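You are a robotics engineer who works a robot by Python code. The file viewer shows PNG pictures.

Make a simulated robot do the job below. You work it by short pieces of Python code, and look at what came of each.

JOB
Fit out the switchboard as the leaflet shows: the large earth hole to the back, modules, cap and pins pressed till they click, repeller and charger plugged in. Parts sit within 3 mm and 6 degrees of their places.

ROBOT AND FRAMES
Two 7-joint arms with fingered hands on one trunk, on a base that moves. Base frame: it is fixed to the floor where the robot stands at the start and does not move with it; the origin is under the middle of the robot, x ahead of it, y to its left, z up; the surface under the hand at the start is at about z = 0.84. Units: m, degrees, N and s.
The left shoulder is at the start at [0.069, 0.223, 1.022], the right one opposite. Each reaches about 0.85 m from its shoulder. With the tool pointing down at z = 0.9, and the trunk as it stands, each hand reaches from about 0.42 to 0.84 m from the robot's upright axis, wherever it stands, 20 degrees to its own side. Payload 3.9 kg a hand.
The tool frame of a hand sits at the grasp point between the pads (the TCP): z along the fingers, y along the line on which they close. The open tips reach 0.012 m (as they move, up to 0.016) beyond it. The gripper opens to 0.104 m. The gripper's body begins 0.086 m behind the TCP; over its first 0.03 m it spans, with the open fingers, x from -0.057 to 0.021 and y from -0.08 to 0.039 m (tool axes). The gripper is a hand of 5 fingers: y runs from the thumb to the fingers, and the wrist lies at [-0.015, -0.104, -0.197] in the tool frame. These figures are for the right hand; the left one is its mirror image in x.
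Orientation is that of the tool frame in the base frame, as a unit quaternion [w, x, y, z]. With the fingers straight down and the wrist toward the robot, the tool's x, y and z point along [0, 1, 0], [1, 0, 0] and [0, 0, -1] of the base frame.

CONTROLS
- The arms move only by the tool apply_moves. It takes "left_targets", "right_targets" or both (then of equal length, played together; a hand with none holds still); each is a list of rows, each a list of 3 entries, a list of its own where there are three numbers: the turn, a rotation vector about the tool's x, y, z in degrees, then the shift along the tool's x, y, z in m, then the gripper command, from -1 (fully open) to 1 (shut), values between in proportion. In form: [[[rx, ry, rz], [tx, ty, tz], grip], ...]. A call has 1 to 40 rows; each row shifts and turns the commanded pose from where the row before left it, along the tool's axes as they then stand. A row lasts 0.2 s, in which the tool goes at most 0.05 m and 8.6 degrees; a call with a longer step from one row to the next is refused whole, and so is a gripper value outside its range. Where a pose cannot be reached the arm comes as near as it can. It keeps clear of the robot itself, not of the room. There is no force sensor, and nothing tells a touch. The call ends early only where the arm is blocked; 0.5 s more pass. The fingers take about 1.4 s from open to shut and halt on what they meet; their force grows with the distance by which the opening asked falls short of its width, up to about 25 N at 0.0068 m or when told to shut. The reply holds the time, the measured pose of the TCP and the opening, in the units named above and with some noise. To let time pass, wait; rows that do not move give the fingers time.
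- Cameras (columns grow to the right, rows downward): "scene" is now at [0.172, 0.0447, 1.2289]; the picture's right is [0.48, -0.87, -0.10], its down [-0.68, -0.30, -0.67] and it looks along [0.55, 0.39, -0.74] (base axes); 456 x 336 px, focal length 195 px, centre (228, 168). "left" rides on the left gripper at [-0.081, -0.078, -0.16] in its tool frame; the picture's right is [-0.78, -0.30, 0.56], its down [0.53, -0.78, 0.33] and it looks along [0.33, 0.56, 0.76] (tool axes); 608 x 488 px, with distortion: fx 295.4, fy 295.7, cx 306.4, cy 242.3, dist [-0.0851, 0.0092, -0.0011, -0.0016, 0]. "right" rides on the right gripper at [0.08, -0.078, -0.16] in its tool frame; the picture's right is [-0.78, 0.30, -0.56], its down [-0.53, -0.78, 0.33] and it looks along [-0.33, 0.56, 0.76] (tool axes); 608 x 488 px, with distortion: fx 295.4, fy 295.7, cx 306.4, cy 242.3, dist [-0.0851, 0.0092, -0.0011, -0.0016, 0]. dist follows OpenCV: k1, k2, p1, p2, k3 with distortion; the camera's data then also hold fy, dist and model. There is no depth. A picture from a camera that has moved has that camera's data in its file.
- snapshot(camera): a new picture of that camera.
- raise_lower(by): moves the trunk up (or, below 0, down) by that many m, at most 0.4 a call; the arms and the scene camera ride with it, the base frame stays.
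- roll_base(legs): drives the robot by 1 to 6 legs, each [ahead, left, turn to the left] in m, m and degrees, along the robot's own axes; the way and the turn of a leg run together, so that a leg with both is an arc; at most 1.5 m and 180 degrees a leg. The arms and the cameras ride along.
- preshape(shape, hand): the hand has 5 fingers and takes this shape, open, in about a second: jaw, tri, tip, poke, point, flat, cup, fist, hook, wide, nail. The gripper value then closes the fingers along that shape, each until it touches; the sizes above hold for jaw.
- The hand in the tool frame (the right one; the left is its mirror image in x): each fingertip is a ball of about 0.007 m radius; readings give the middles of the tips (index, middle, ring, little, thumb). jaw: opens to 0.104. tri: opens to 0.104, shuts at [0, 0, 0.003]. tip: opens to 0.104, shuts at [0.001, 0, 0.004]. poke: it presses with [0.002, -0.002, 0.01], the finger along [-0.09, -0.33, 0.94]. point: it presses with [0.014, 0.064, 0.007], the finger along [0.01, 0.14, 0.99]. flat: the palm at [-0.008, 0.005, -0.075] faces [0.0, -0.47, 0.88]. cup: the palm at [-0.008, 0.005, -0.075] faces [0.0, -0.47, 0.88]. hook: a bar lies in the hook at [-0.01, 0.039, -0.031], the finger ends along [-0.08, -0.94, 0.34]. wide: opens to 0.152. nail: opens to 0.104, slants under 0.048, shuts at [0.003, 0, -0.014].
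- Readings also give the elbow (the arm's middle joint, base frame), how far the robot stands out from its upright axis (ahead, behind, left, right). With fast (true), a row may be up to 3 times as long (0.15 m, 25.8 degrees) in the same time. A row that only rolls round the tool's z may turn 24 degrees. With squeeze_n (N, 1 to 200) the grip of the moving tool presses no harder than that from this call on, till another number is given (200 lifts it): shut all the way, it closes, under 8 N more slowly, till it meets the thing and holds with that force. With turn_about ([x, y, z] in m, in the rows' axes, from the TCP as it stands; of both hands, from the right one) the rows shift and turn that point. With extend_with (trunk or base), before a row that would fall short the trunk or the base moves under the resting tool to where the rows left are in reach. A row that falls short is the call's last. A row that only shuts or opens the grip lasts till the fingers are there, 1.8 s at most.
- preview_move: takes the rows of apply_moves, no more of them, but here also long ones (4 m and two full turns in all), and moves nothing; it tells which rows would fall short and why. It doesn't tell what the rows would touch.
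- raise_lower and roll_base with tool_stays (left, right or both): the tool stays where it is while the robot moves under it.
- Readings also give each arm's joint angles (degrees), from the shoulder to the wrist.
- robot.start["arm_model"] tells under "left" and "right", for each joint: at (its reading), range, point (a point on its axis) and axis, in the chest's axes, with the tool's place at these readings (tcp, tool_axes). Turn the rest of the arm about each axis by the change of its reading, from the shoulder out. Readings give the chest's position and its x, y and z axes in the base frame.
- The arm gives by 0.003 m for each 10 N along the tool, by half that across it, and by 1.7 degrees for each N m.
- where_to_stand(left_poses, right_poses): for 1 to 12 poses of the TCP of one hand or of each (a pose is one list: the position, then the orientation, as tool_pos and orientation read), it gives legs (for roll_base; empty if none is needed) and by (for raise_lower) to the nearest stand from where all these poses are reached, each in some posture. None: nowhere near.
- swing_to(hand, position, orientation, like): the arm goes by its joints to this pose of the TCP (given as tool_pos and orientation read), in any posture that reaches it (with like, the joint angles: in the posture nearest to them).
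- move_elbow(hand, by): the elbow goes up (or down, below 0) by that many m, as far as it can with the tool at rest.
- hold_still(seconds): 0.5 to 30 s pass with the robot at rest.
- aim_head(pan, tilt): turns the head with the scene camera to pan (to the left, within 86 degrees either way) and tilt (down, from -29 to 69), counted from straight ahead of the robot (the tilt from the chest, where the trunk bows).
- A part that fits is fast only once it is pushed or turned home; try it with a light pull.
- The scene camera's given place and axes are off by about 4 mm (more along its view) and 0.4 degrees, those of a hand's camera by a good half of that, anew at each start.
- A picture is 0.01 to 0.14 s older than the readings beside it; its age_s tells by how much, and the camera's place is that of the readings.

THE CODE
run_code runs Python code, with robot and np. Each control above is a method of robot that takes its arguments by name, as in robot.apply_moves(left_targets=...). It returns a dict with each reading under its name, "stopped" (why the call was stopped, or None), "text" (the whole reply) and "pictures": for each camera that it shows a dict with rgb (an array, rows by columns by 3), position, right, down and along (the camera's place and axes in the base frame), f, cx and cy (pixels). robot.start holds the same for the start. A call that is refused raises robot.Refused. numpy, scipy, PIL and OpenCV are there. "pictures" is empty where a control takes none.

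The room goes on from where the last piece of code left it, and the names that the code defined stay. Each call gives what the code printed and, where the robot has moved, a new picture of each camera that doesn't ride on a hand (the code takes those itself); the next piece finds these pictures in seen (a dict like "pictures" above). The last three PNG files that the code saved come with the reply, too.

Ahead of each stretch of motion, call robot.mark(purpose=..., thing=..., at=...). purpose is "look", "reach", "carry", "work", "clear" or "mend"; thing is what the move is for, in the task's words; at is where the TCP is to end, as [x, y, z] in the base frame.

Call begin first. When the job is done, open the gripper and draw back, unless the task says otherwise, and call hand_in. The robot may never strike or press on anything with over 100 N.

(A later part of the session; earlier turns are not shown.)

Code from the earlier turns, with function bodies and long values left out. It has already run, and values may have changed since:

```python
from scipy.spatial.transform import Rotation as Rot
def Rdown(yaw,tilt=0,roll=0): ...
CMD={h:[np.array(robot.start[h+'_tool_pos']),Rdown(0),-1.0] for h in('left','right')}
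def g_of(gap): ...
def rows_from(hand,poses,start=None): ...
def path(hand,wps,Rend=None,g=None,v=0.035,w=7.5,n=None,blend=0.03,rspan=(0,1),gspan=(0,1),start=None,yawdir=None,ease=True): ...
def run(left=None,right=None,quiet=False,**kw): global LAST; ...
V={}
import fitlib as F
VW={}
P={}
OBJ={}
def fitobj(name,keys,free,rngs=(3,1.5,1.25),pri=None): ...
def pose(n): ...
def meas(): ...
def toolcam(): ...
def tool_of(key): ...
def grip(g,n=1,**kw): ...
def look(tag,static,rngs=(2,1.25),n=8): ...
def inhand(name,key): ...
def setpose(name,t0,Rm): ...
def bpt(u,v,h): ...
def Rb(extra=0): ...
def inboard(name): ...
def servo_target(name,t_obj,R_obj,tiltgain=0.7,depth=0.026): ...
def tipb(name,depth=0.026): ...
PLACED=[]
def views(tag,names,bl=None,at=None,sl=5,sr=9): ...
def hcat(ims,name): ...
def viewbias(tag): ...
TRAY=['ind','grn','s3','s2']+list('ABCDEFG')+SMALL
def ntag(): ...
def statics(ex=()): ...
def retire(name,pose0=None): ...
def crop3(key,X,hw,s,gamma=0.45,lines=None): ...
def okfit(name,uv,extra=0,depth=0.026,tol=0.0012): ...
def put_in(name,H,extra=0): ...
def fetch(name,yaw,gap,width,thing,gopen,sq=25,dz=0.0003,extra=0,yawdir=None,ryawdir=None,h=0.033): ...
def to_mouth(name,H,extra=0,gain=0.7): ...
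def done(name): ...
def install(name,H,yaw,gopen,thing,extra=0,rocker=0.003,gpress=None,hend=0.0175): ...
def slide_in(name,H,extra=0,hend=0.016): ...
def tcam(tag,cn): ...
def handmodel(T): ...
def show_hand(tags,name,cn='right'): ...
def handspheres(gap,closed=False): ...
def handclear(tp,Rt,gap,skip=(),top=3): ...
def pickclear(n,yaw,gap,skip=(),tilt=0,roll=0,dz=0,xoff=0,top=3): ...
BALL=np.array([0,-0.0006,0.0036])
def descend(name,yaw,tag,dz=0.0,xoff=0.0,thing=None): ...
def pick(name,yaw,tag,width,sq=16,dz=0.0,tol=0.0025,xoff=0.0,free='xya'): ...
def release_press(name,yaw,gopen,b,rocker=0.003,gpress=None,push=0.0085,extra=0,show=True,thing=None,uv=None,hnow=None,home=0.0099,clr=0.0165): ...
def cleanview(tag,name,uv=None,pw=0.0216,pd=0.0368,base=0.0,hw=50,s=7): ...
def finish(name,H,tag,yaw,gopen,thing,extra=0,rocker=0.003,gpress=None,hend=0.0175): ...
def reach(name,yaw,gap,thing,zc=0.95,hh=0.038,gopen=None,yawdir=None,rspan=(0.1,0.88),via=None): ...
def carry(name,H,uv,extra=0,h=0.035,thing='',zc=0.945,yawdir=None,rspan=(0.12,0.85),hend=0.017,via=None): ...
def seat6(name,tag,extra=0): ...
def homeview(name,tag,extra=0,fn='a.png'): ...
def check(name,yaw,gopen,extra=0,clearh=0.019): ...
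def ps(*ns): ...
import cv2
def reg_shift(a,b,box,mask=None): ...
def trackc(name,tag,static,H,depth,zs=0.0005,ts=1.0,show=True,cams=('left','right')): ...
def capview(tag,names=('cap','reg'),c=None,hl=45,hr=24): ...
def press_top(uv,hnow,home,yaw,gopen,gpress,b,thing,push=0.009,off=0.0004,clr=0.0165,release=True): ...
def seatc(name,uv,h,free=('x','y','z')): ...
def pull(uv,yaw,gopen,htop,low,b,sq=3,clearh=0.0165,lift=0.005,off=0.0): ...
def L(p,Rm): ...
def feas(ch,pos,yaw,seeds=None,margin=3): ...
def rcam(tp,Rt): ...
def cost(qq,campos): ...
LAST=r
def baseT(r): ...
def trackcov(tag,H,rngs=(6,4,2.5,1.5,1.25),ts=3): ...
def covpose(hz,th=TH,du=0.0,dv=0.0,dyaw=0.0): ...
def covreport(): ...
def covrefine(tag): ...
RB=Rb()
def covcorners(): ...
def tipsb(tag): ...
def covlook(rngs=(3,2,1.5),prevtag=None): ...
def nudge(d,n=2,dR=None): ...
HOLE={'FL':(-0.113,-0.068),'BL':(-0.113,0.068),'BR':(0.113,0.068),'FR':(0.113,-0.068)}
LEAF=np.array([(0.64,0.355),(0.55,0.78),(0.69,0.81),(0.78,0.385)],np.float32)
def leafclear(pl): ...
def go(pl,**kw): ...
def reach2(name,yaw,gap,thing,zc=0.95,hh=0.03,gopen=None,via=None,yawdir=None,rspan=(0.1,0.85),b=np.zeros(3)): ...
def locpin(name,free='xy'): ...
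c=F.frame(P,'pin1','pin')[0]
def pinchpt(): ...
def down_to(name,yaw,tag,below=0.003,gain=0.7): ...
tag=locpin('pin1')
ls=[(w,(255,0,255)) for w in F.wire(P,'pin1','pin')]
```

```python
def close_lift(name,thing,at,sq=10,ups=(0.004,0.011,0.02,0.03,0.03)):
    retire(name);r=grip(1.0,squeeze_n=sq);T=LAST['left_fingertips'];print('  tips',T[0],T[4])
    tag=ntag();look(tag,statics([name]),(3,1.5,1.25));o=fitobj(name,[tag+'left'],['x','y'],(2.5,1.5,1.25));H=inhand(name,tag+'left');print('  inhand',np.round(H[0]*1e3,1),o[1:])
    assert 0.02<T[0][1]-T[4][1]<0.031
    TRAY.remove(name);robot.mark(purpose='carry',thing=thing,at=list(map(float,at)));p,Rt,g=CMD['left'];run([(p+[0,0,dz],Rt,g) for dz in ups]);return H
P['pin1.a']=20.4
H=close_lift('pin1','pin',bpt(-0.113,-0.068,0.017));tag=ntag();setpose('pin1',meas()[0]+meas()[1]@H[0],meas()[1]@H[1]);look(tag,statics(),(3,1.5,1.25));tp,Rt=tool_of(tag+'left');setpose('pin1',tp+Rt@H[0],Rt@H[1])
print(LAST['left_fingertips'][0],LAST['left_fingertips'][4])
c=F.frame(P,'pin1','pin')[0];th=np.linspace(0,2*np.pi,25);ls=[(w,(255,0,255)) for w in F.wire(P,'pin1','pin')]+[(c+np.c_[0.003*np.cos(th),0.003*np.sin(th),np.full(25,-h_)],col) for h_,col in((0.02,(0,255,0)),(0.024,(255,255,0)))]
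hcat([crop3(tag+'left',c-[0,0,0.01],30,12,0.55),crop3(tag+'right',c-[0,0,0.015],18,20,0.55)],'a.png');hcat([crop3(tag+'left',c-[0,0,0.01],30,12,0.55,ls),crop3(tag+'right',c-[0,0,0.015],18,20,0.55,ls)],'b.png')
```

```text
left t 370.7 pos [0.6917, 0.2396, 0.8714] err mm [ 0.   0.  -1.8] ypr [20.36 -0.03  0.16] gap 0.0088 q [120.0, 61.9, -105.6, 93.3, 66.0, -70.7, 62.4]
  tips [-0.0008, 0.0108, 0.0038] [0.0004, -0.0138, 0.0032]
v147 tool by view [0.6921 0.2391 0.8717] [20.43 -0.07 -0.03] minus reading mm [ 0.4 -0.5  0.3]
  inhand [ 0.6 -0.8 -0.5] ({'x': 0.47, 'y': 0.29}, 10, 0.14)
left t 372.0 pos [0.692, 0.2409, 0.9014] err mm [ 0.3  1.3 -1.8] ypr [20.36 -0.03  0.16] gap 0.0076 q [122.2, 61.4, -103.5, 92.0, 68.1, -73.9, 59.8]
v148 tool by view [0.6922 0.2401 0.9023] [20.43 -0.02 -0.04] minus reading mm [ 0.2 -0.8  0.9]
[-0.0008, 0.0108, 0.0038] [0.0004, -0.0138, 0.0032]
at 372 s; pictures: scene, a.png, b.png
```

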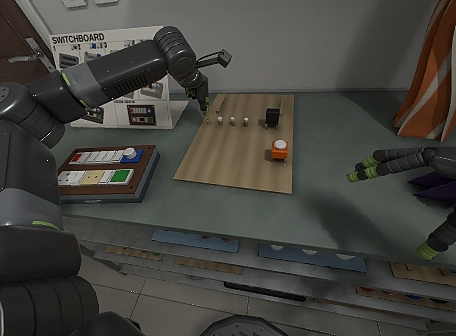

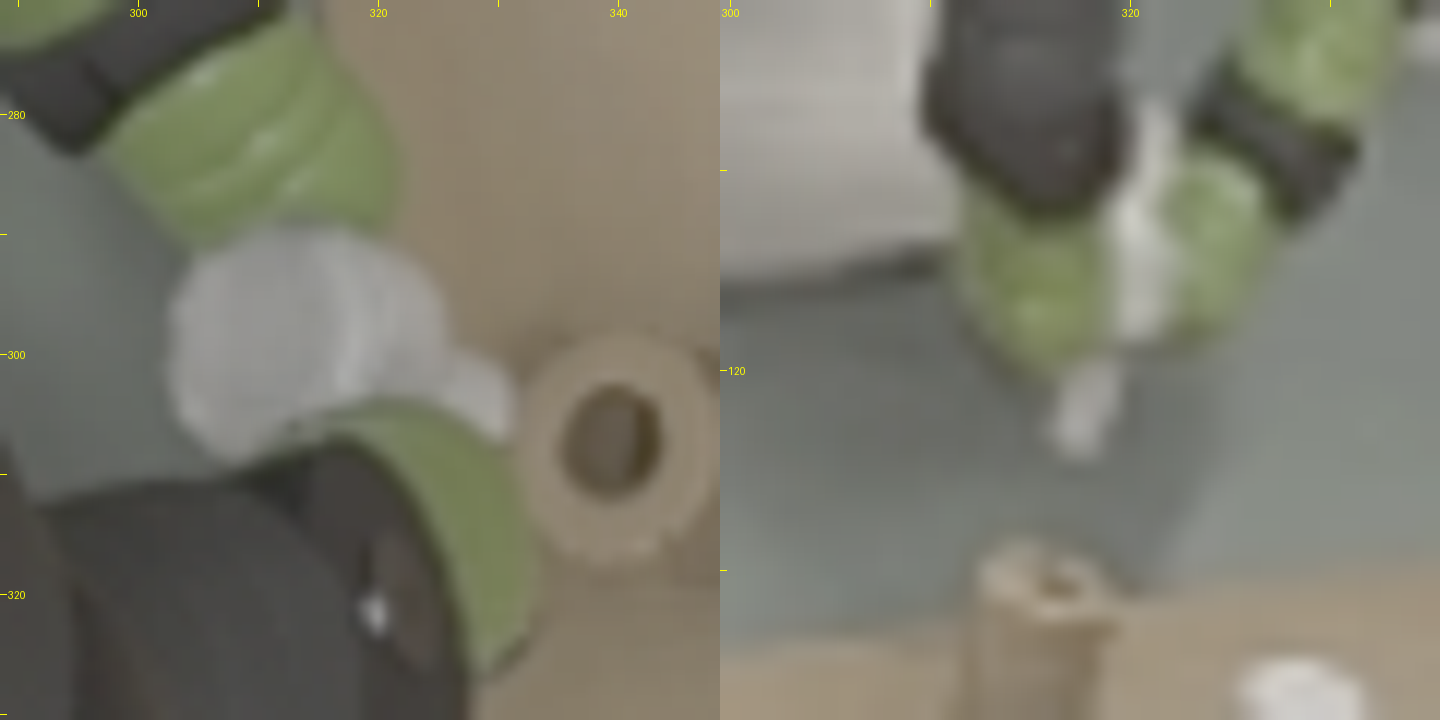

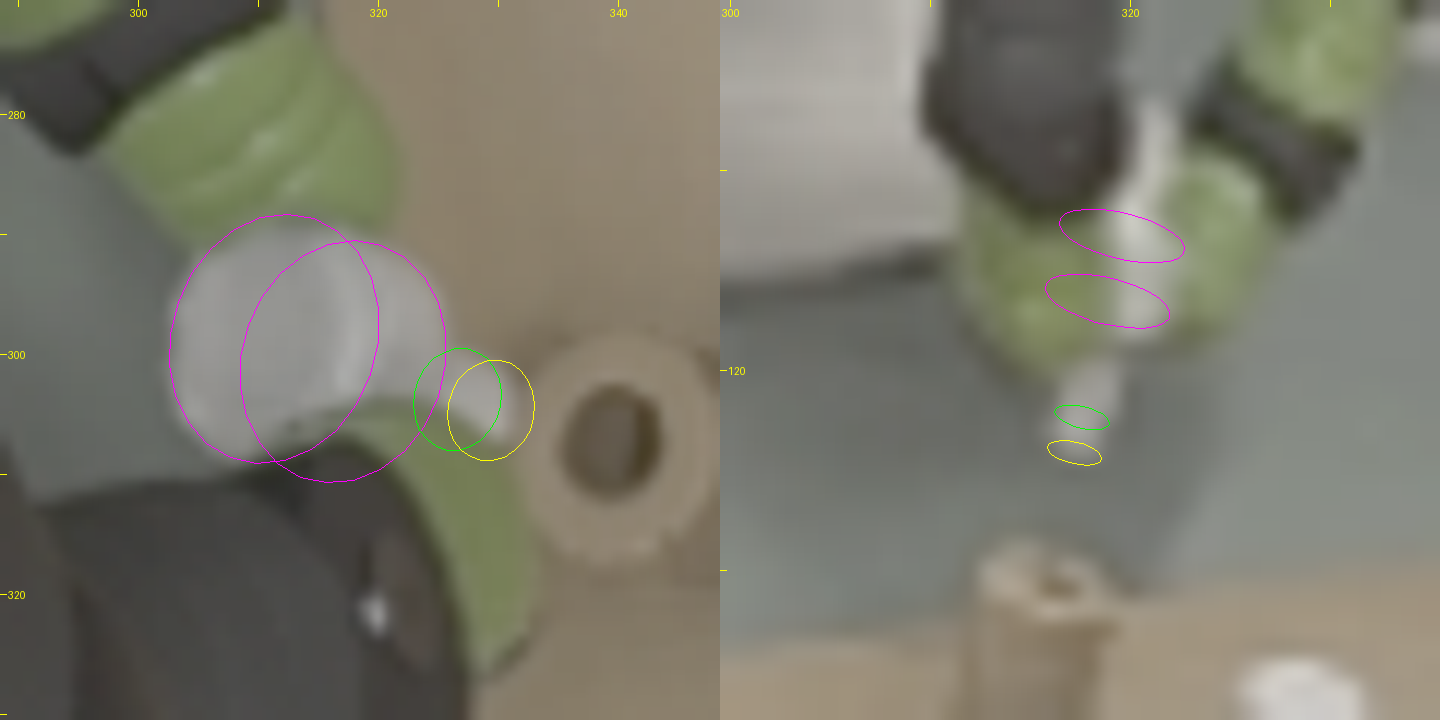

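```python
_m2=F.model
def model2(kind,P):
    if kind=='pinf':return [F.C('white',0,0,-P['pinh'],0,P['pinr']),F.C('white',0,0,-0.0215,-P['pinh'],0.003)]
    return _m2(kind,P)
F.model=model2;print(type(F),F.__dict__.get('model') is model2,F.measure.__globals__['model'] is model2);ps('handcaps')
OBJ['pin1']='pinf'
def carry2(name,H,t_obj,yaw,zc=0.95,via=None,rspan=(0.1,0.85),b=np.zeros(3),yawdir=None,Rt=None):
    Rt=Rdown(yaw) if Rt is None else Rt;tp=t_obj-Rt@H[0]-b;p0=CMD['left'][0]
    pl=path('left',[[p0[0],p0[1],max(zc,p0[2]+0.005)]]+(via or [])+[[tp[0],tp[1],max(zc,tp[2]+0.025)],tp],Rt,rspan=rspan,blend=0.035,v=0.038,yawdir=yawdir);return go(pl)
def pinview(name,tag,uv,fn='a.png'):
    c=F.frame(P,name,OBJ[name])[0];th=np.linspace(0,2*np.pi,25)
    ls=[(w,(255,0,255)) for w in F.wire(P,name,OBJ[name])]+[(np.array([bpt(uv[0]+0.004*np.cos(t),uv[1]-0.0004+0.004*np.sin(t),0.005) for t in th]),(0,255,255))]
    hcat([crop3(tag+'left',c-[0,0,0.015],27,10,0.55),crop3(tag+'left',c-[0,0,0.015],27,10,0.55,ls),crop3(tag+'right',c-[0,0,0.017],15,18,0.55,ls)],fn)
def trackpin(name,H,uv,ts=3,show=True):
    tag=ntag();setpose(name,meas()[0]+meas()[1]@H[0],meas()[1]@H[1]);look(tag,['board']+PLACED,(3,1.5,1.25))
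    tp,Rt=tool_of(tag+'left');setpose(name,tp+Rt@H[0],Rt@H[1]);T=np.array(LAST['left_fingertips']);keep={}
    for cn in('left','right'):
        v=VW[tag+cn];keep[cn]=v.get('caps');v['caps']=[(tp+Rt@T[4],0.0085),(tp+Rt@(T[4]+[0,-0.005,-0.007]),0.009),(tp+Rt@(T[4]+[0,-0.010,-0.014]),0.009)]
    pri={name+'.x':(P[name+'.x'],0.001),name+'.y':(P[name+'.y'],0.001),name+'.z':(P[name+'.z'],0.0004),name+'.ru':(P[name+'.ru'],ts),name+'.rv':(P[name+'.rv'],ts)}
    try:o=fitobj(name,[tag+'left',tag+'right'],['x','y','z','ru','rv'],(2.5,1.5,1.25),pri=pri)
    except Exception as e:print('no fit',e);o=(None,)
    for cn in keep:VW[tag+cn]['caps']=keep[cn]
    H2=inhand(name,tag+'left');t,a,_=inboard(name)
    print(' ',name,'top',np.round(t*1e3,2),'ang',a[1:],'tip',tipb(name,0.0215),'inhand',np.round(H2[0]*1e3,1),'fit',o[1:],'tips',T[0],T[4])
    if show:pinview(name,tag,uv)
    return H2,tag
uv=HOLE['FL'];carry2('pin1',H,bpt(*uv,0.037),20,via=[[0.55,0.27,0.95]]);H,tag=trackpin('pin1',H,uv)
```

```text
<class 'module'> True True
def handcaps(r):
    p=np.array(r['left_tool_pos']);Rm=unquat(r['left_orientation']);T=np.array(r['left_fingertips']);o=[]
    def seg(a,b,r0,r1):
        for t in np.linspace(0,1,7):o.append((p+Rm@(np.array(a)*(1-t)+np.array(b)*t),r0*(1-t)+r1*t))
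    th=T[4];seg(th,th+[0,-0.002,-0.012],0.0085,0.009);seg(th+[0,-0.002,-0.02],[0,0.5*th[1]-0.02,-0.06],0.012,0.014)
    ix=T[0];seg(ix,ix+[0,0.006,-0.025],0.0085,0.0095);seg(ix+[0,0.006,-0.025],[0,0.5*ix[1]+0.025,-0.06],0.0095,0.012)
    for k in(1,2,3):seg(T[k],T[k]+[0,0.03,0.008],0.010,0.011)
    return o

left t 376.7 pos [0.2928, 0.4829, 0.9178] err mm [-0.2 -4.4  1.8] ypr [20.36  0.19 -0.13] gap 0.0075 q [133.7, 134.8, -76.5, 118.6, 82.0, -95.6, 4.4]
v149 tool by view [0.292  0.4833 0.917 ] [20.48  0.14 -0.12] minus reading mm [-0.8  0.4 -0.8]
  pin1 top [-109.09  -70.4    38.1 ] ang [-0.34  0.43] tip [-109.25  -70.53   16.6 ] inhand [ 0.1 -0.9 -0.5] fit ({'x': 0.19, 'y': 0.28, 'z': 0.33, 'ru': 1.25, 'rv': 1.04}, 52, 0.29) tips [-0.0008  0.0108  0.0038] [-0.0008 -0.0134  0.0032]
at 377 s; pictures: scene, a.png
```

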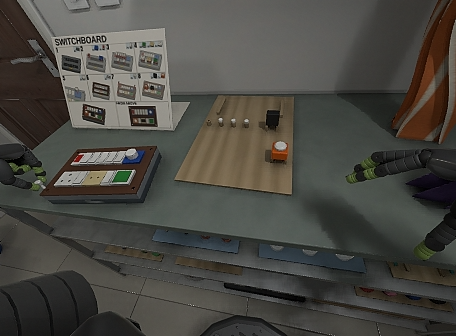

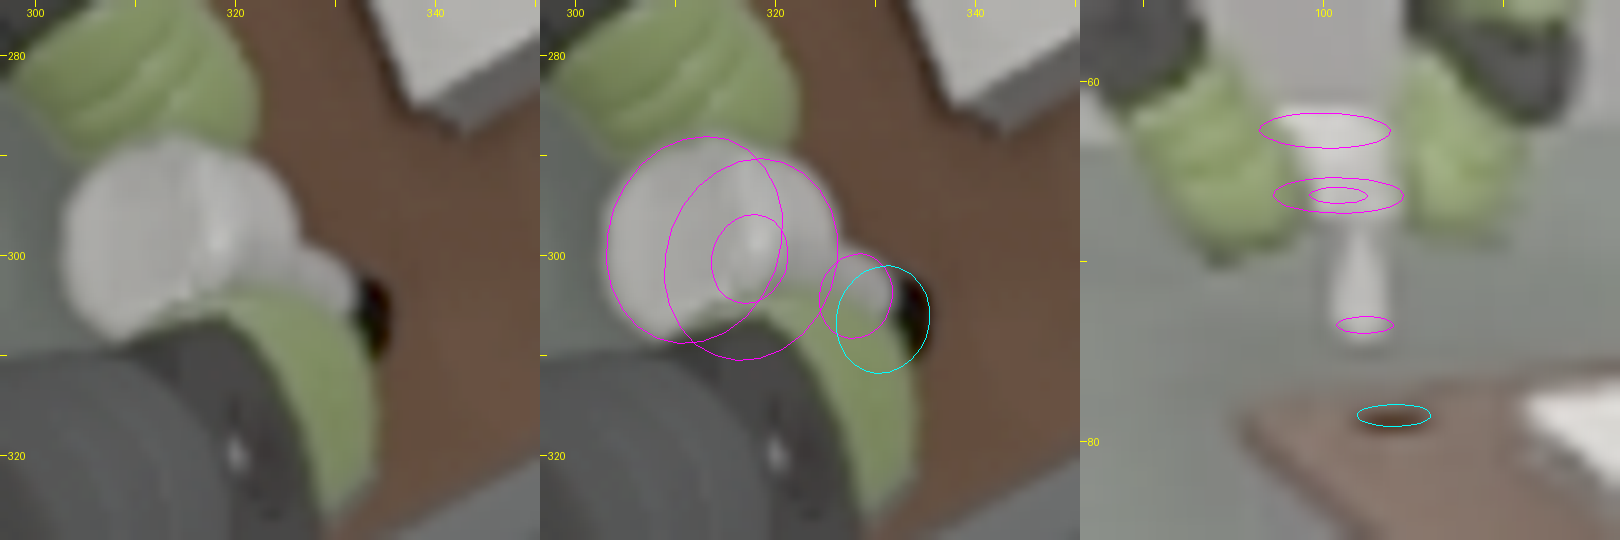

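```python
CMD['left'][1]=Rot.from_euler('z',0.4,degrees=True).as_matrix()@CMD['left'][1];CMD['left'][0]=CMD['left'][0]+[-0.0003,-0.0036,0.001]
def pin_to(name,uv,htop,gain=1.0,tg=0.5,n=2):
    tb=tipb(name,0.0215)/1e3;t=np.array(uv)+[0,-0.0002];e=t-tb[:2];e=np.where(abs(e)<0.0003,0,e*gain)
    tp,Rt=servo_target(name,bpt(*(tb[:2]+e),htop),Rb(inboard(name)[1][0]),tg,0.0215);pl=path('left',[tp],Rt,n=n,ease=False);run(pl+[pl[-1]])
pin_to('pin1',uv,0.0305,n=3);H,tag=trackpin('pin1',H,uv)
```

```text
left t 377.9 pos [0.2935, 0.4893, 0.9091] err mm [-0.   1.2 -0.3] ypr [20.36  0.19 -0.13] gap 0.0073 q [133.7, 135.1, -78.0, 117.5, 81.3, -94.1, 3.2]
v150 tool by view [0.2942 0.49   0.9091] [20.43  0.11 -0.2 ] minus reading mm [ 0.7  0.7 -0. ]
  pin1 top [-114.57  -66.14   30.28] ang [-0.36  0.47] tip [-114.75  -66.27    8.78] inhand [-0.  -1.  -0.6] fit ({'x': 0.19, 'y': 0.29, 'z': 0.34, 'ru': 1.24, 'rv': 0.93}, 51, 0.34) tips [-0.0008  0.0108  0.0038] [-0.0008 -0.0134  0.0032]
at 378 s; pictures: scene, a.png
```

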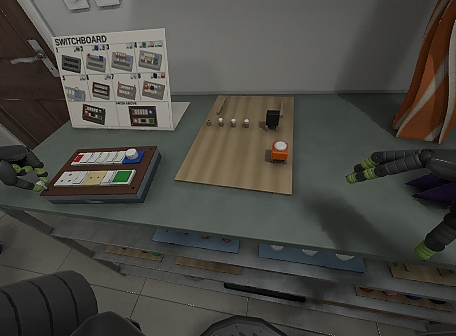

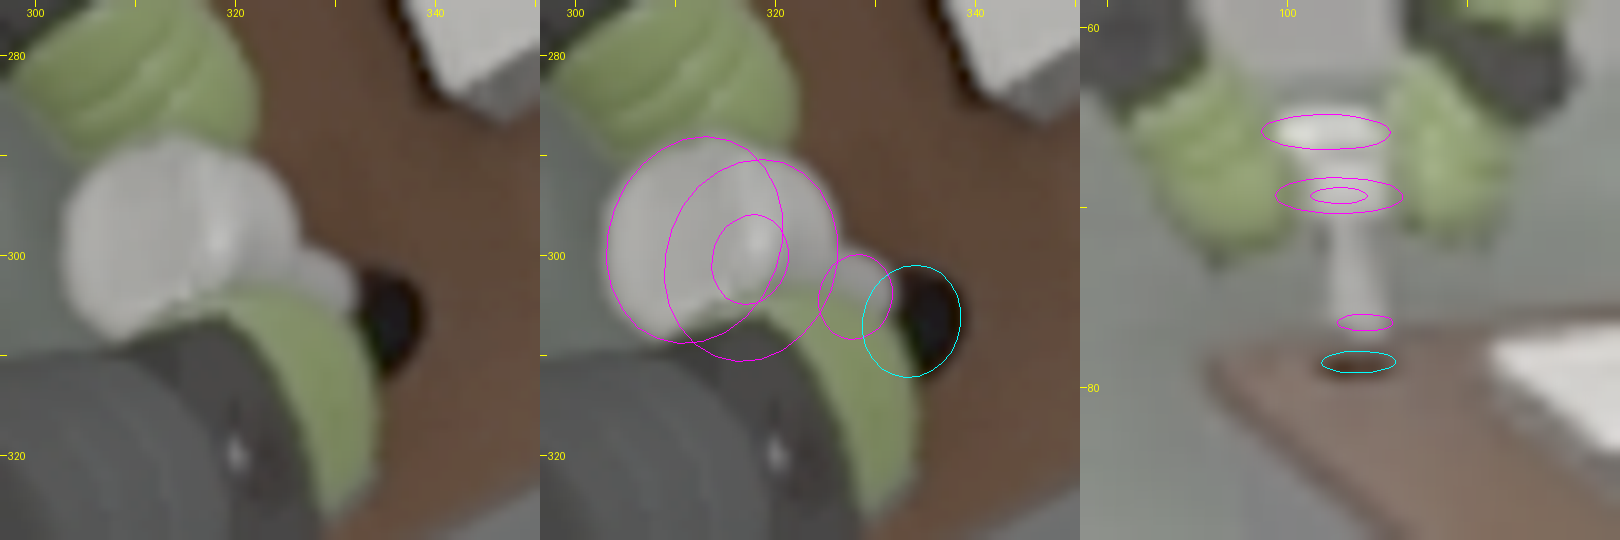

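```python
pin_to('pin1',uv,0.0298,gain=0.75,tg=0.0);H,tag=trackpin('pin1',H,uv)
```

```text
left t 378.6 pos [0.2942, 0.4874, 0.91] err mm [1.6 1.1 1.1] ypr [20.36  0.25 -0.04] gap 0.0073 q [133.6, 135.3, -78.0, 118.0, 81.3, -94.1, 3.4]
v151 tool by view [0.2941 0.4882 0.9088] [20.41  0.09 -0.18] minus reading mm [-0.1  0.8 -1.2]
  pin1 top [-112.77  -66.87   30.24] ang [-0.21  0.55] tip [-112.98  -66.95    8.74] inhand [-0.1 -1.1 -0.8] fit ({'x': 0.19, 'y': 0.29, 'z': 0.34, 'ru': 1.26, 'rv': 1.03}, 50, 0.3) tips [-0.0008  0.0108  0.0038] [-0.0008 -0.0134  0.0032]
at 379 s; pictures: scene, a.png
```

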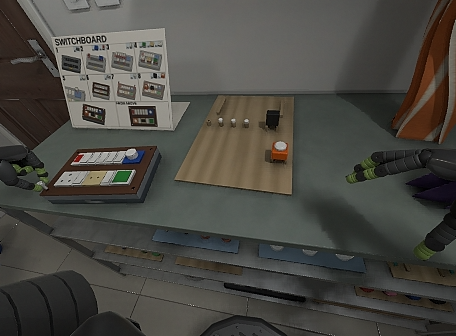

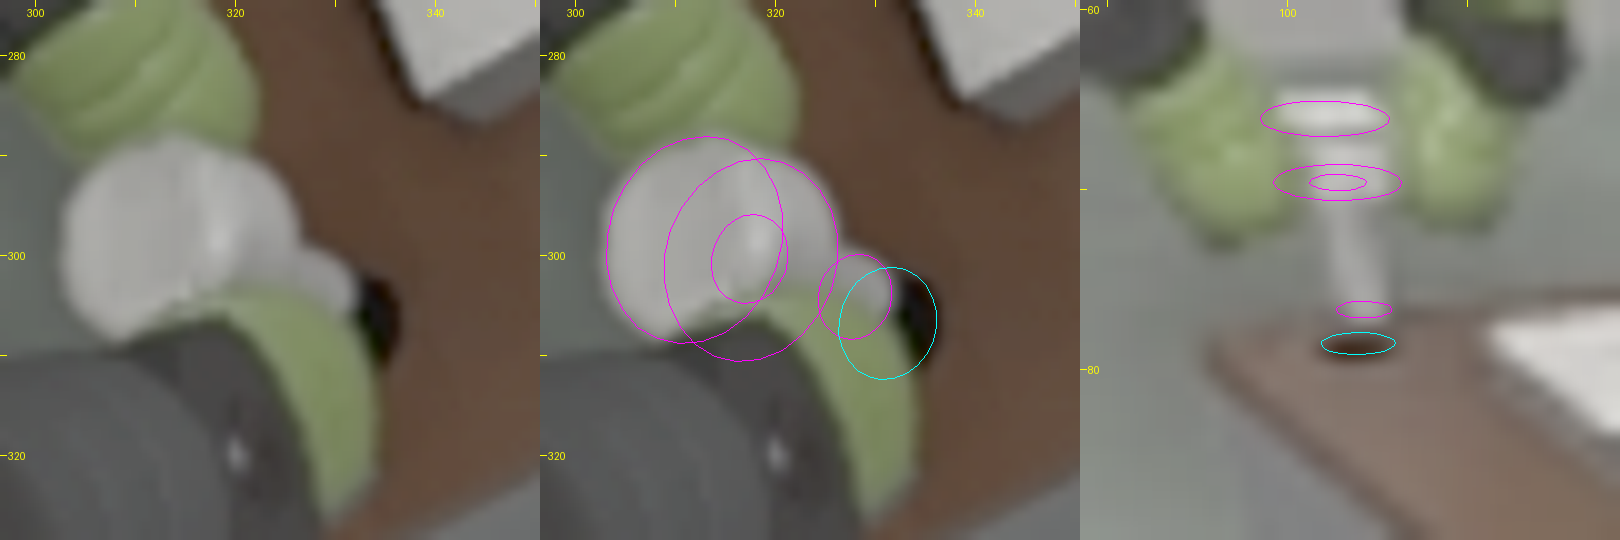

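```python
def pin_in(name,uv,hend,gain=0.8):
    tb=tipb(name,0.0215)/1e3;h0=inboard(name)[0][2];e=np.array(uv)+[0,-0.0002]-tb[:2];e=np.where(abs(e)<0.0004,0,e*gain)
    p,Rt,g=CMD['left'];p=p+RB@np.r_[e,0];D=h0-hend;n=int(np.ceil((D-0.001)/0.003))
    run([(p-[0,0,dz],Rt,g) for dz in list(np.linspace(0.001,D,n+1))+[D]])
pin_in('pin1',uv,0.0225);H,tag=trackpin('pin1',H,uv)
```

```text
left t 379.7 pos [0.2929, 0.4873, 0.9022] err mm [1.2 1.3 1.1] ypr [20.36  0.16  0.03] gap 0.0073 q [133.8, 136.3, -79.1, 118.3, 80.9, -93.0, 3.0]
v152 tool by view [0.2931 0.4878 0.9025] [20.41  0.04 -0.17] minus reading mm [0.2 0.5 0.3]
  pin1 top [-112.87  -67.99   24.03] ang [0.45 0.49] tip [-113.05  -67.82    2.53] inhand [-0.  -1.1 -0.9] fit ({'x': 0.2, 'y': 0.32, 'z': 0.36, 'ru': 2.34, 'rv': 2.41}, 41, 0.28) tips [-0.0008  0.0108  0.0038] [-0.0008 -0.0134  0.0032]
at 380 s; pictures: scene, a.png
```

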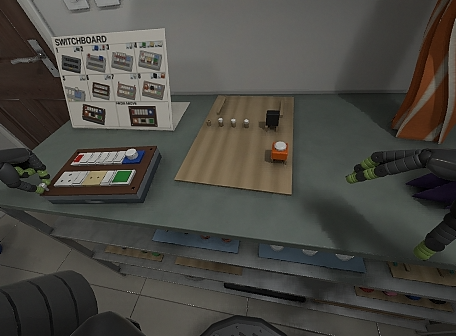

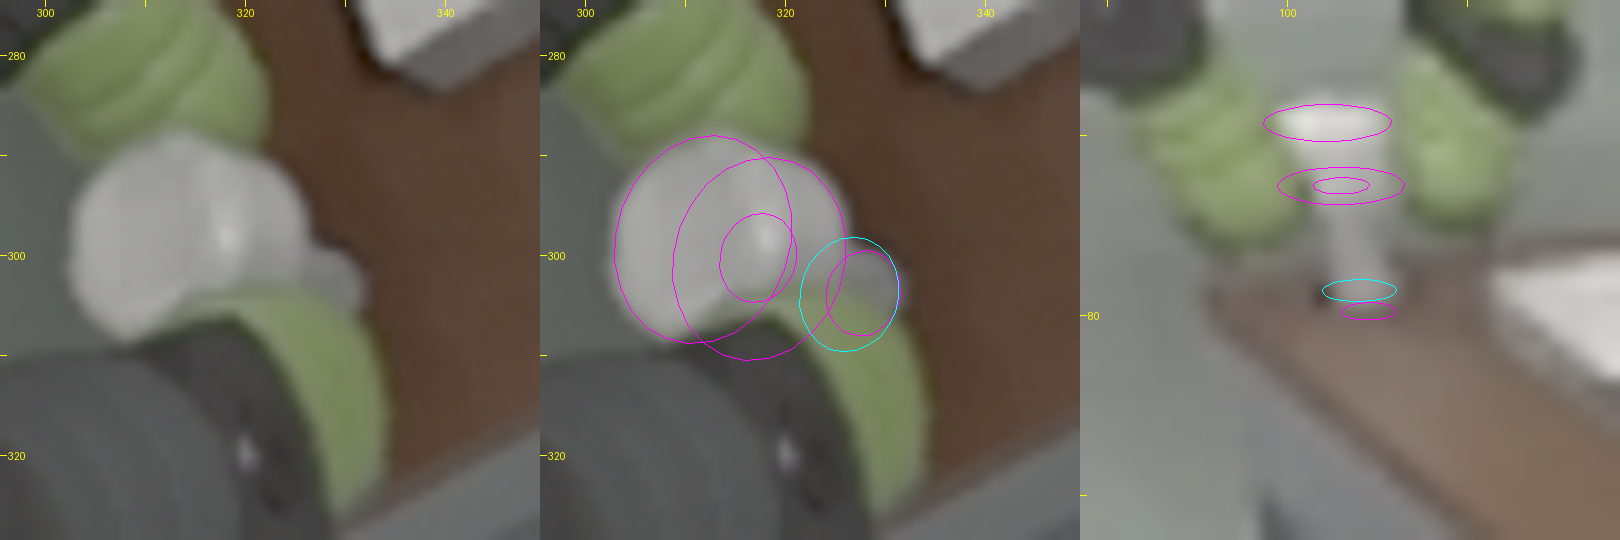

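```python
pin_in('pin1',uv,0.0178);H,tag=trackpin('pin1',H,uv,show=False)
def seatpin(name,uv,h,show=True,fn='a.png'):
    OBJ[name]='pin';tag=ntag();setpose(name,bpt(uv[0],uv[1],h),Rb());look(tag,['board']+[n for n in PLACED if n!=name],(3,1.5,1.25))
    tp,Rt=tool_of(tag+'left');T=np.array(LAST['left_fingertips']);keep={}
    for cn in('left','right'):
        v=VW[tag+cn];keep[cn]=v.get('caps');v['caps']=[(tp+Rt@(T[4]+d),r) for d,r in(([0,0,0],0.0085),([0,-0.005,-0.007],0.009),([0,-0.010,-0.014],0.009))]+[(tp+Rt@(T[0]+[0,0.001,-0.004]),0.004)]
    try:
        o=fitobj(name,[tag+'left',tag+'right'],['x','y','z'],(3,2,1.25),pri={name+'.x':(P[name+'.x'],0.0003),name+'.y':(P[name+'.y'],0.0003),name+'.z':(P[name+'.z'],0.004)});print('  seat',name,np.round(inboard(name)[0]*1e3,2),o[1:],end=' ')
    except Exception as e:print('no fit',e)
    for cn in keep:VW[tag+cn]['caps']=keep[cn]
    print('TCP over board',round(float(tp[2]-P['board.z'])*1e3,1),'tips',np.round(np.array(tipsb(tag))*1e3,1).tolist())
    if show:
        keep=F.frame(P,name,'pin');setpose(name,bpt(uv[0],uv[1],0.005+P['pinh']),Rb());ls=[(w,(255,0,255)) for w in F.wire(P,name,'pin')];c=bpt(uv[0],uv[1],0.01);setpose(name,*keep)
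        hcat([crop3(tag+'left',c,27,10,0.55,ls),crop3(tag+'right',c,15,18,0.55),crop3(tag+'right',c,15,18,0.55,ls)],fn)
    return tag
assert inboard('pin1')[0][2]<0.0205
grip(g_of(0.021),n=2);tag=seatpin('pin1',uv,0.015)
```

```text
left t 380.6 pos [0.293, 0.4866, 0.8966] err mm [1.3 0.6 1.7] ypr [20.52  0.03 -0.16] gap 0.0073 q [133.8, 136.9, -79.8, 118.7, 80.6, -92.3, 2.9]
v153 tool by view [0.2933 0.4868 0.8976] [20.47  0.05 -0.17] minus reading mm [0.3 0.2 1. ]
  pin1 top [-111.95  -67.93   19.27] ang [0.13 1.76] tip [-112.61  -67.88   -2.22] inhand [ 0.  -0.9 -1.1] fit ({'x': 0.2, 'y': 0.32, 'z': 0.36, 'ru': 2.55, 'rv': 2.4}, 40, 0.28) tips [-0.0008  0.0108  0.0038] [-0.0008 -0.0134  0.0032]
left t 382.4 pos [0.2918, 0.4859, 0.8974] err mm [ 0.1 -0.1  2.5] ypr [20.62 -0.04 -0.25] gap 0.0232 q [133.9, 137.2, -79.9, 118.8, 80.7, -92.1, 2.7]
v154 tool by view [0.2922 0.4866 0.8967] [20.46 -0.17 -0.28] minus reading mm [ 0.4  0.7 -0.7]
  seat pin1 [-112.7   -68.01   18.6 ] ({'x': 0.14, 'y': 0.25, 'z': 0.42}, 53, 0.35) TCP over board 17.3 tips [[-111.9, -48.6, 13.2], [-111.5, -86.5, 13.7]]
at 382 s; pictures: scene, a.png
```

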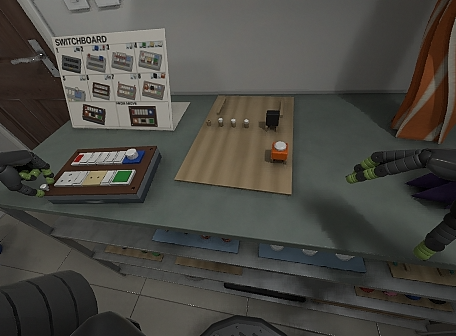

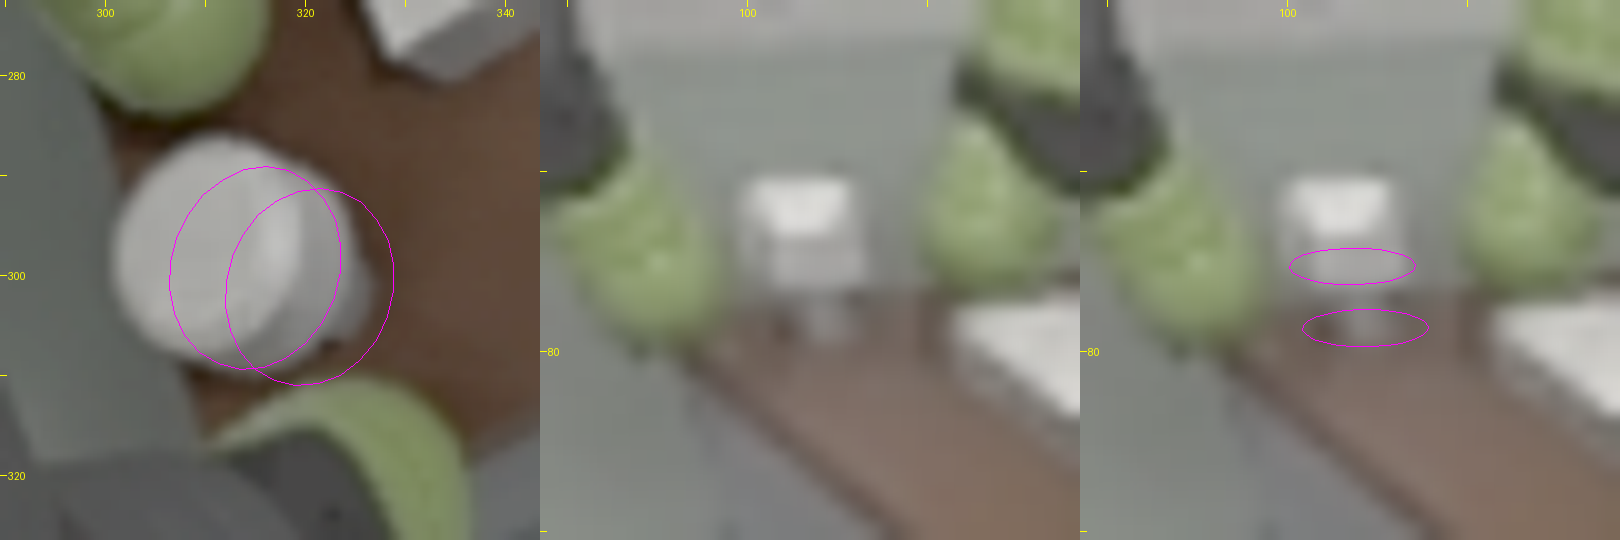

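```python
def finger_over(uv,htop,tag,thing,clr=0.0115,gopen=None):
    p,Rt,g=CMD['left'];ix=tipsb(tag)[0];d=RB@(np.array([uv[0],uv[1],htop+clr])-ix)
    robot.mark(purpose='work',thing=thing,at=(p+d-[0,0,0.009]).tolist())
    pl=path('left',[p+[0,0,d[2]+0.003],p+d+[0,0,0.002],p+d],Rt,v=0.012,blend=0.005,ease=False);run(pl+[pl[-1]])
finger_over(uv,0.0186,tag,'pin');tag=seatpin('pin1',uv,0.0186)
```

```text
left t 383.5 pos [0.2747, 0.4821, 0.9127] err mm [1.7 1.7 0.9] ypr [20.62  0.03 -0.16] gap 0.0223 q [133.4, 137.8, -74.8, 119.4, 83.4, -95.8, 2.3]
v155 tool by view [0.2749 0.4829 0.9128] [20.48 -0.17 -0.27] minus reading mm [0.2 0.8 0.1]
  seat pin1 [-113.01  -68.18   17.86] ({'x': 0.16, 'y': 0.23, 'z': 0.48}, 39, 0.36) TCP over board 33.4 tips [[-114.5, -68.3, 28.8], [-113.8, -104.0, 29.9]]
at 383 s; pictures: scene, a.png
```

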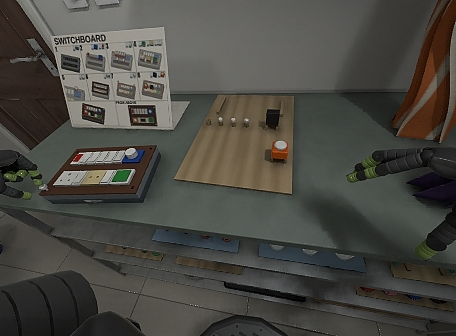

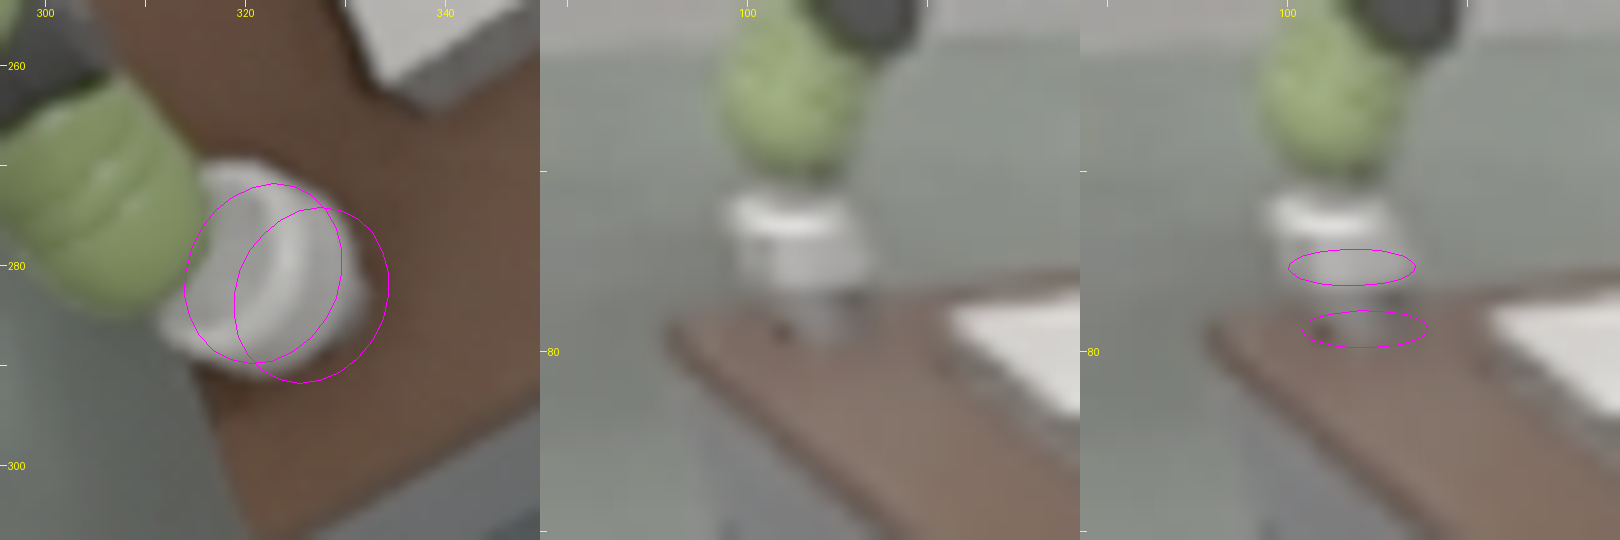

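```python
def press_pin(uv,tag,push=0.009):
    p,Rt,g=CMD['left'];ix=tipsb(tag)[0];e=(np.array(uv)-ix[:2])*0.7;p=p+RB@np.r_[e,0];D=ix[2]-(0.013+0.008-push);n=int(np.ceil(D/0.004))
    run([(p-[0,0,dz],Rt,g) for dz in list(np.linspace(0,D-0.001,n+1)[1:])+[D-0.0004,D]],squeeze_n=25);print('  tips',LAST['left_fingertips'][0],LAST['left_fingertips'][4])
press_pin(uv,tag);tag=seatpin('pin1',uv,0.013)
```

```text
left t 385.0 pos [0.2766, 0.4828, 0.9052] err mm [ 3.   3.3 10.2] ypr [20.46 -1.43  0.15] gap 0.0204 q [134.0, 139.4, -76.6, 120.2, 82.4, -93.3, 1.5]
  tips [-0.0003, 0.0164, 0.0042] [-0.0004, -0.0184, 0.0035]
v156 tool by view [0.2762 0.4825 0.9048] [20.52 -1.49 -0.03] minus reading mm [-0.4 -0.3 -0.4]
  seat pin1 [-112.73  -67.94   12.24] ({'x': 0.15, 'y': 0.23, 'z': 0.41}, 50, 0.32) TCP over board 25.4 tips [[-113.5, -68.0, 21.7], [-113.0, -102.8, 21.5]]
at 385 s; pictures: scene, a.png
```

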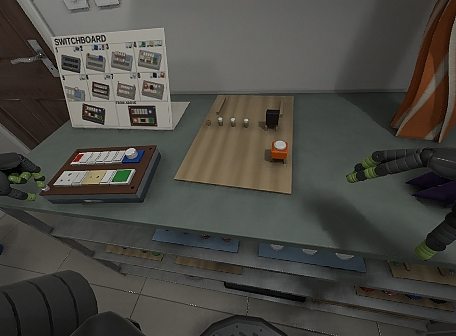

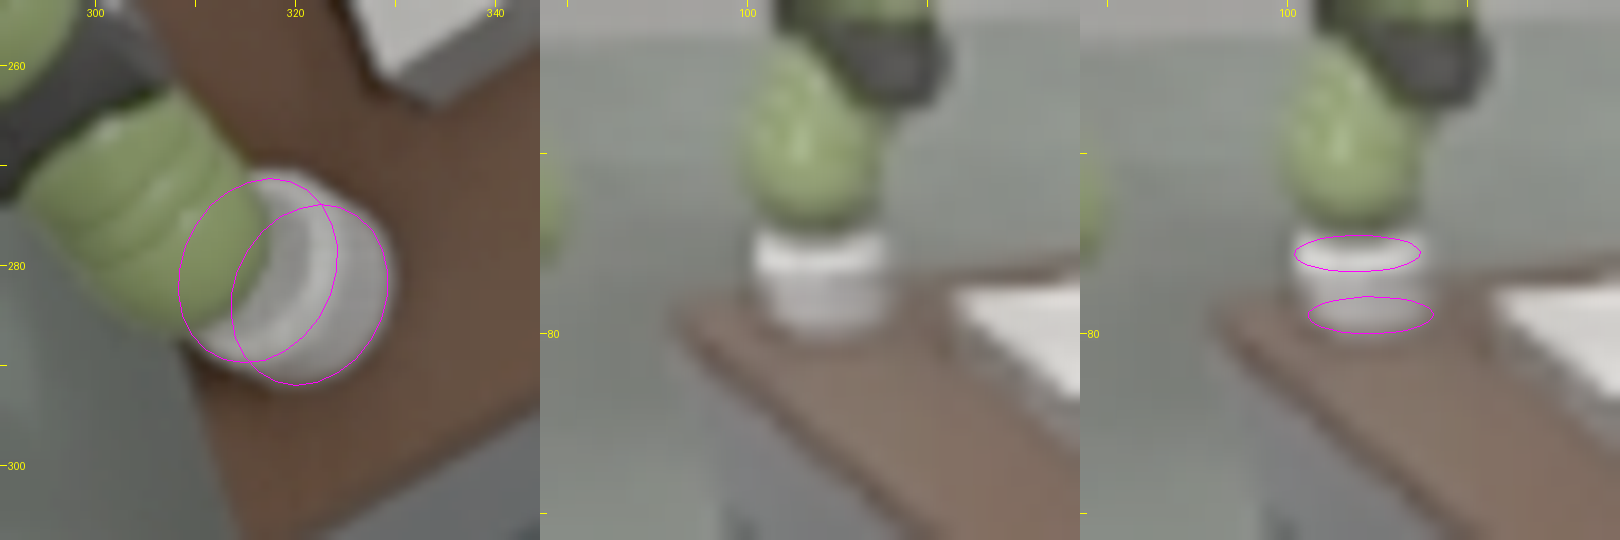

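```python
def pull_pin(uv,tag_free,sq=4,lift=0.004):
    # tag_free: a view taken with the hand unloaded near this hole, for the arm's local offset
    p,Rt,g=CMD['left'];b=viewbias(tag_free);c=bpt(uv[0],uv[1],0)+Rt[:,1]*0.0005-b;hi=0.0305;lo=c+[0,0,0.0168]
    up=np.r_[p[:2],c[2]+hi];pl=[((p+up)/2,Rt,g)]+path('left',[up,c+[0,0,hi],lo],Rt,start=[(p+up)/2,Rt,g],v=0.011,blend=0.004,ease=False)
    pl+=[(lo,Rt,g),(lo,Rt,1.0),(lo+[0,0,lift/2],Rt,1.0),(lo+[0,0,lift],Rt,1.0),(lo+[0,0,lift],Rt,1.0)]
    r=run(pl,squeeze_n=sq);print('  tips',r['left_fingertips'][0],r['left_fingertips'][4])
print(viewbias('v152'),viewbias('v155'))
pull_pin(uv,'v152');tag=seatpin('pin1',uv,0.013)
```

```text
[0.0014 0.0018 0.0014] [0.0019 0.0025 0.001 ]
left t 388.6 pos [0.2922, 0.4874, 0.8993] err mm [1.1 1.5 0.5] ypr [20.36  0.03 -0.16] gap 0.0067 q [132.9, 136.8, -77.9, 118.3, 82.0, -92.5, 2.7]
  tips [-0.0013, 0.0095, 0.0047] [0.0001, -0.0108, 0.0022]
v157 tool by view [0.2922 0.4881 0.8988] [20.43 -0.12 -0.24] minus reading mm [-0.   0.7 -0.5]
  seat pin1 [-112.98  -68.17   12.21] ({'x': 0.18, 'y': 0.24, 'z': 0.46}, 31, 0.39) TCP over board 19.4 tips [[-112.2, -58.1, 14.7], [-113.4, -78.4, 17.2]]
at 389 s; pictures: scene, a.png
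```

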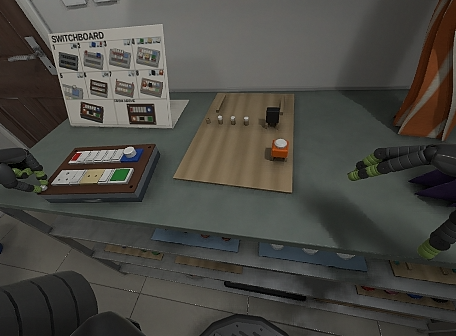

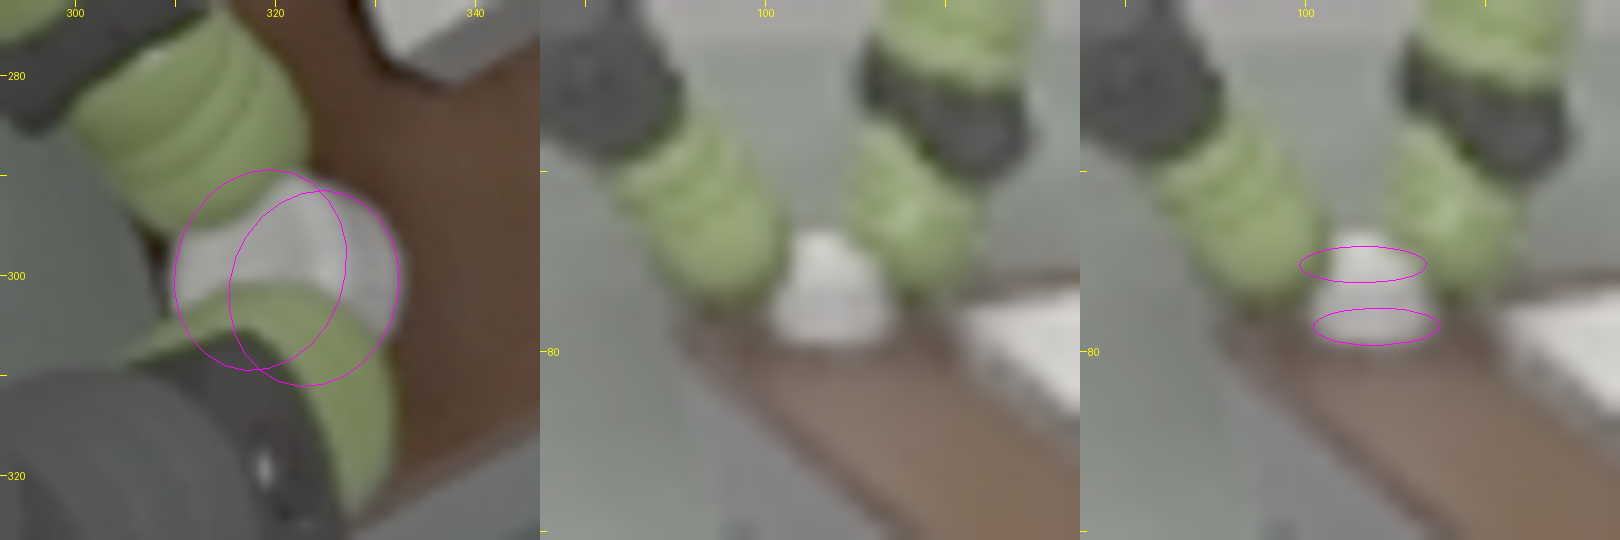

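```python
def pin_done(name,uv):OBJ[name]='pin';setpose(name,bpt(uv[0],uv[1],0.0123),Rb());PLACED.append(name)
pin_done('pin1',HOLE['FL'])
def fetch_pin(name,uv,yaw,pyaw,via1,via2,gopen=0.021,b1=np.zeros(3),b2=np.zeros(3)):
    reach2(name,yaw,0.023,'pin',gopen=gopen,via=via1,b=b1);tag=locpin(name);down_to(name,yaw,tag,below=0.0028);tag=locpin(name)
    tp,Rt=tool_of(tag+'left');e=Rt.T@(F.frame(P,name,'pin')[0]-tp)-pinchpt()+[0,0,0.003];print('  part from pinch',np.round(e*1e3,1))
    if abs(e[0])>0.0016 or abs(e[1])>0.0018 or abs(e[2])>0.002:
        p,Rc,g=CMD['left'];run([(p+Rc@e*0.7,Rc,g)])
    retire(name);P[name+'.a']=yaw;r=grip(1.0,squeeze_n=10);T=LAST['left_fingertips'];print('  tips',T[0],T[4])
    tag=ntag();look(tag,statics([name]),(3,1.5,1.25));H=inhand(name,tag+'left');print('  inhand',np.round(H[0]*1e3,1))
    if not(0.022<T[0][1]-T[4][1]<0.031):views(tag,[name],None,name);raise RuntimeError('gap')
    H=(np.array([(T[0][0]+T[4][0])/2*0.5+H[0][0]*0.5,-0.001,H[0][2]]),H[1])
    TRAY.remove(name);OBJ[name]='pinf';robot.mark(purpose='carry',thing='pin',at=bpt(*uv,0.017).tolist())
    p0,R0_,g=CMD['left'];Rt=Rdown(pyaw);tp=bpt(*uv,0.036)-Rt@H[0]-b2;s=[p0+[0,0,0.005],R0_,g]
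    pl=[tuple(s)]+path('left',[[p0[0],p0[1],0.945]]+via2+[[tp[0],tp[1],0.945],tp],Rt,start=s,rspan=(0.12,0.85),blend=0.035,v=0.038);go(pl)
    return trackpin(name,H,uv)
uv=HOLE['BL'];H,tag=fetch_pin('pin2',uv,15,10,[[0.55,0.26,0.95]],[[0.53,0.29,0.945]],b2=np.array([0.0005,0.001,0.001]))
```

```text
left t 394.0 pos [0.7004, 0.1986, 0.9009] err mm [ 1.3  1.1 -1.2] ypr [14.95  0.18 -0.14] gap 0.0226 q [112.5, 57.9, -91.1, 91.6, 65.5, -76.6, 56.8]
v158 tool by view [0.7002 0.1979 0.9013] [15.02  0.29 -0.12] minus reading mm [-0.2 -0.7  0.4]
  pin2 [0.6983 0.1971 0.8721 0.1353 0.     0.    ] moved [-0.2 -0.2  0. ] ({'x': 0.14, 'y': 0.16}, 50, 0.35) tips from part (tool axes) [[-0.8, 20.8, -25.1], [0.1, -16.9, -25.9]]
left t 395.0 pos [0.6977, 0.1969, 0.8724] err mm [ 0.2  0.1 -0.8] ypr [14.95  0.25 -0.05] gap 0.0226 q [109.2, 58.6, -91.7, 93.4, 63.1, -74.2, 59.2]
v159 tool by view [0.6977 0.1964 0.8715] [15.06  0.15 -0.15] minus reading mm [-0.  -0.5 -0.9]
  pin2 [0.6983 0.1967 0.8721 0.1353 0.     0.    ] moved [ 0.  -0.4  0. ] ({'x': 0.17, 'y': 0.16}, 34, 0.26) tips from part (tool axes) [[-1.1, 18.2, 4.7], [-0.2, -19.5, 3.9]]
  part from pinch [ 0.6  0.3 -1.3]
left t 396.6 pos [0.6979, 0.1967, 0.8729] err mm [ 0.4 -0.1 -0.3] ypr [14.95  0.11 -0.23] gap 0.0065 q [109.3, 58.6, -91.7, 93.4, 63.1, -74.1, 59.2]
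  tips [-0.0007, 0.0119, 0.0043] [0.0003, -0.0128, 0.003]
v160 tool by view [0.6978 0.1963 0.8719] [15.07  0.12 -0.19] minus reading mm [-0.1 -0.4 -1. ]
  inhand [ 0.3  0.6 -0.1]
left t 401.2 pos [0.4245, 0.5348, 0.9161] err mm [4.2 1.8 1.8] ypr [10.14  0.16  0.01] gap 0.0074 q [125.1, 114.0, -84.0, 94.3, 85.3, -80.9, -5.2]
v161 tool by view [0.424  0.5347 0.9159] [10.2   0.07 -0.1 ] minus reading mm [-0.5 -0.1 -0.2]
  pin2 top [-113.3    72.35   36.77] ang [1.06 1.22] tip [-113.76   72.75   15.28] inhand [ 1.   0.  -0.3] fit ({'x': 0.23, 'y': 0.27, 'z': 0.34, 'ru': 1.36, 'rv': 0.96}, 51, 0.28) tips [-0.0007  0.0119  0.0043] [ 0.0003 -0.0128  0.003 ]
at 401 s; pictures: scene, a.png
```

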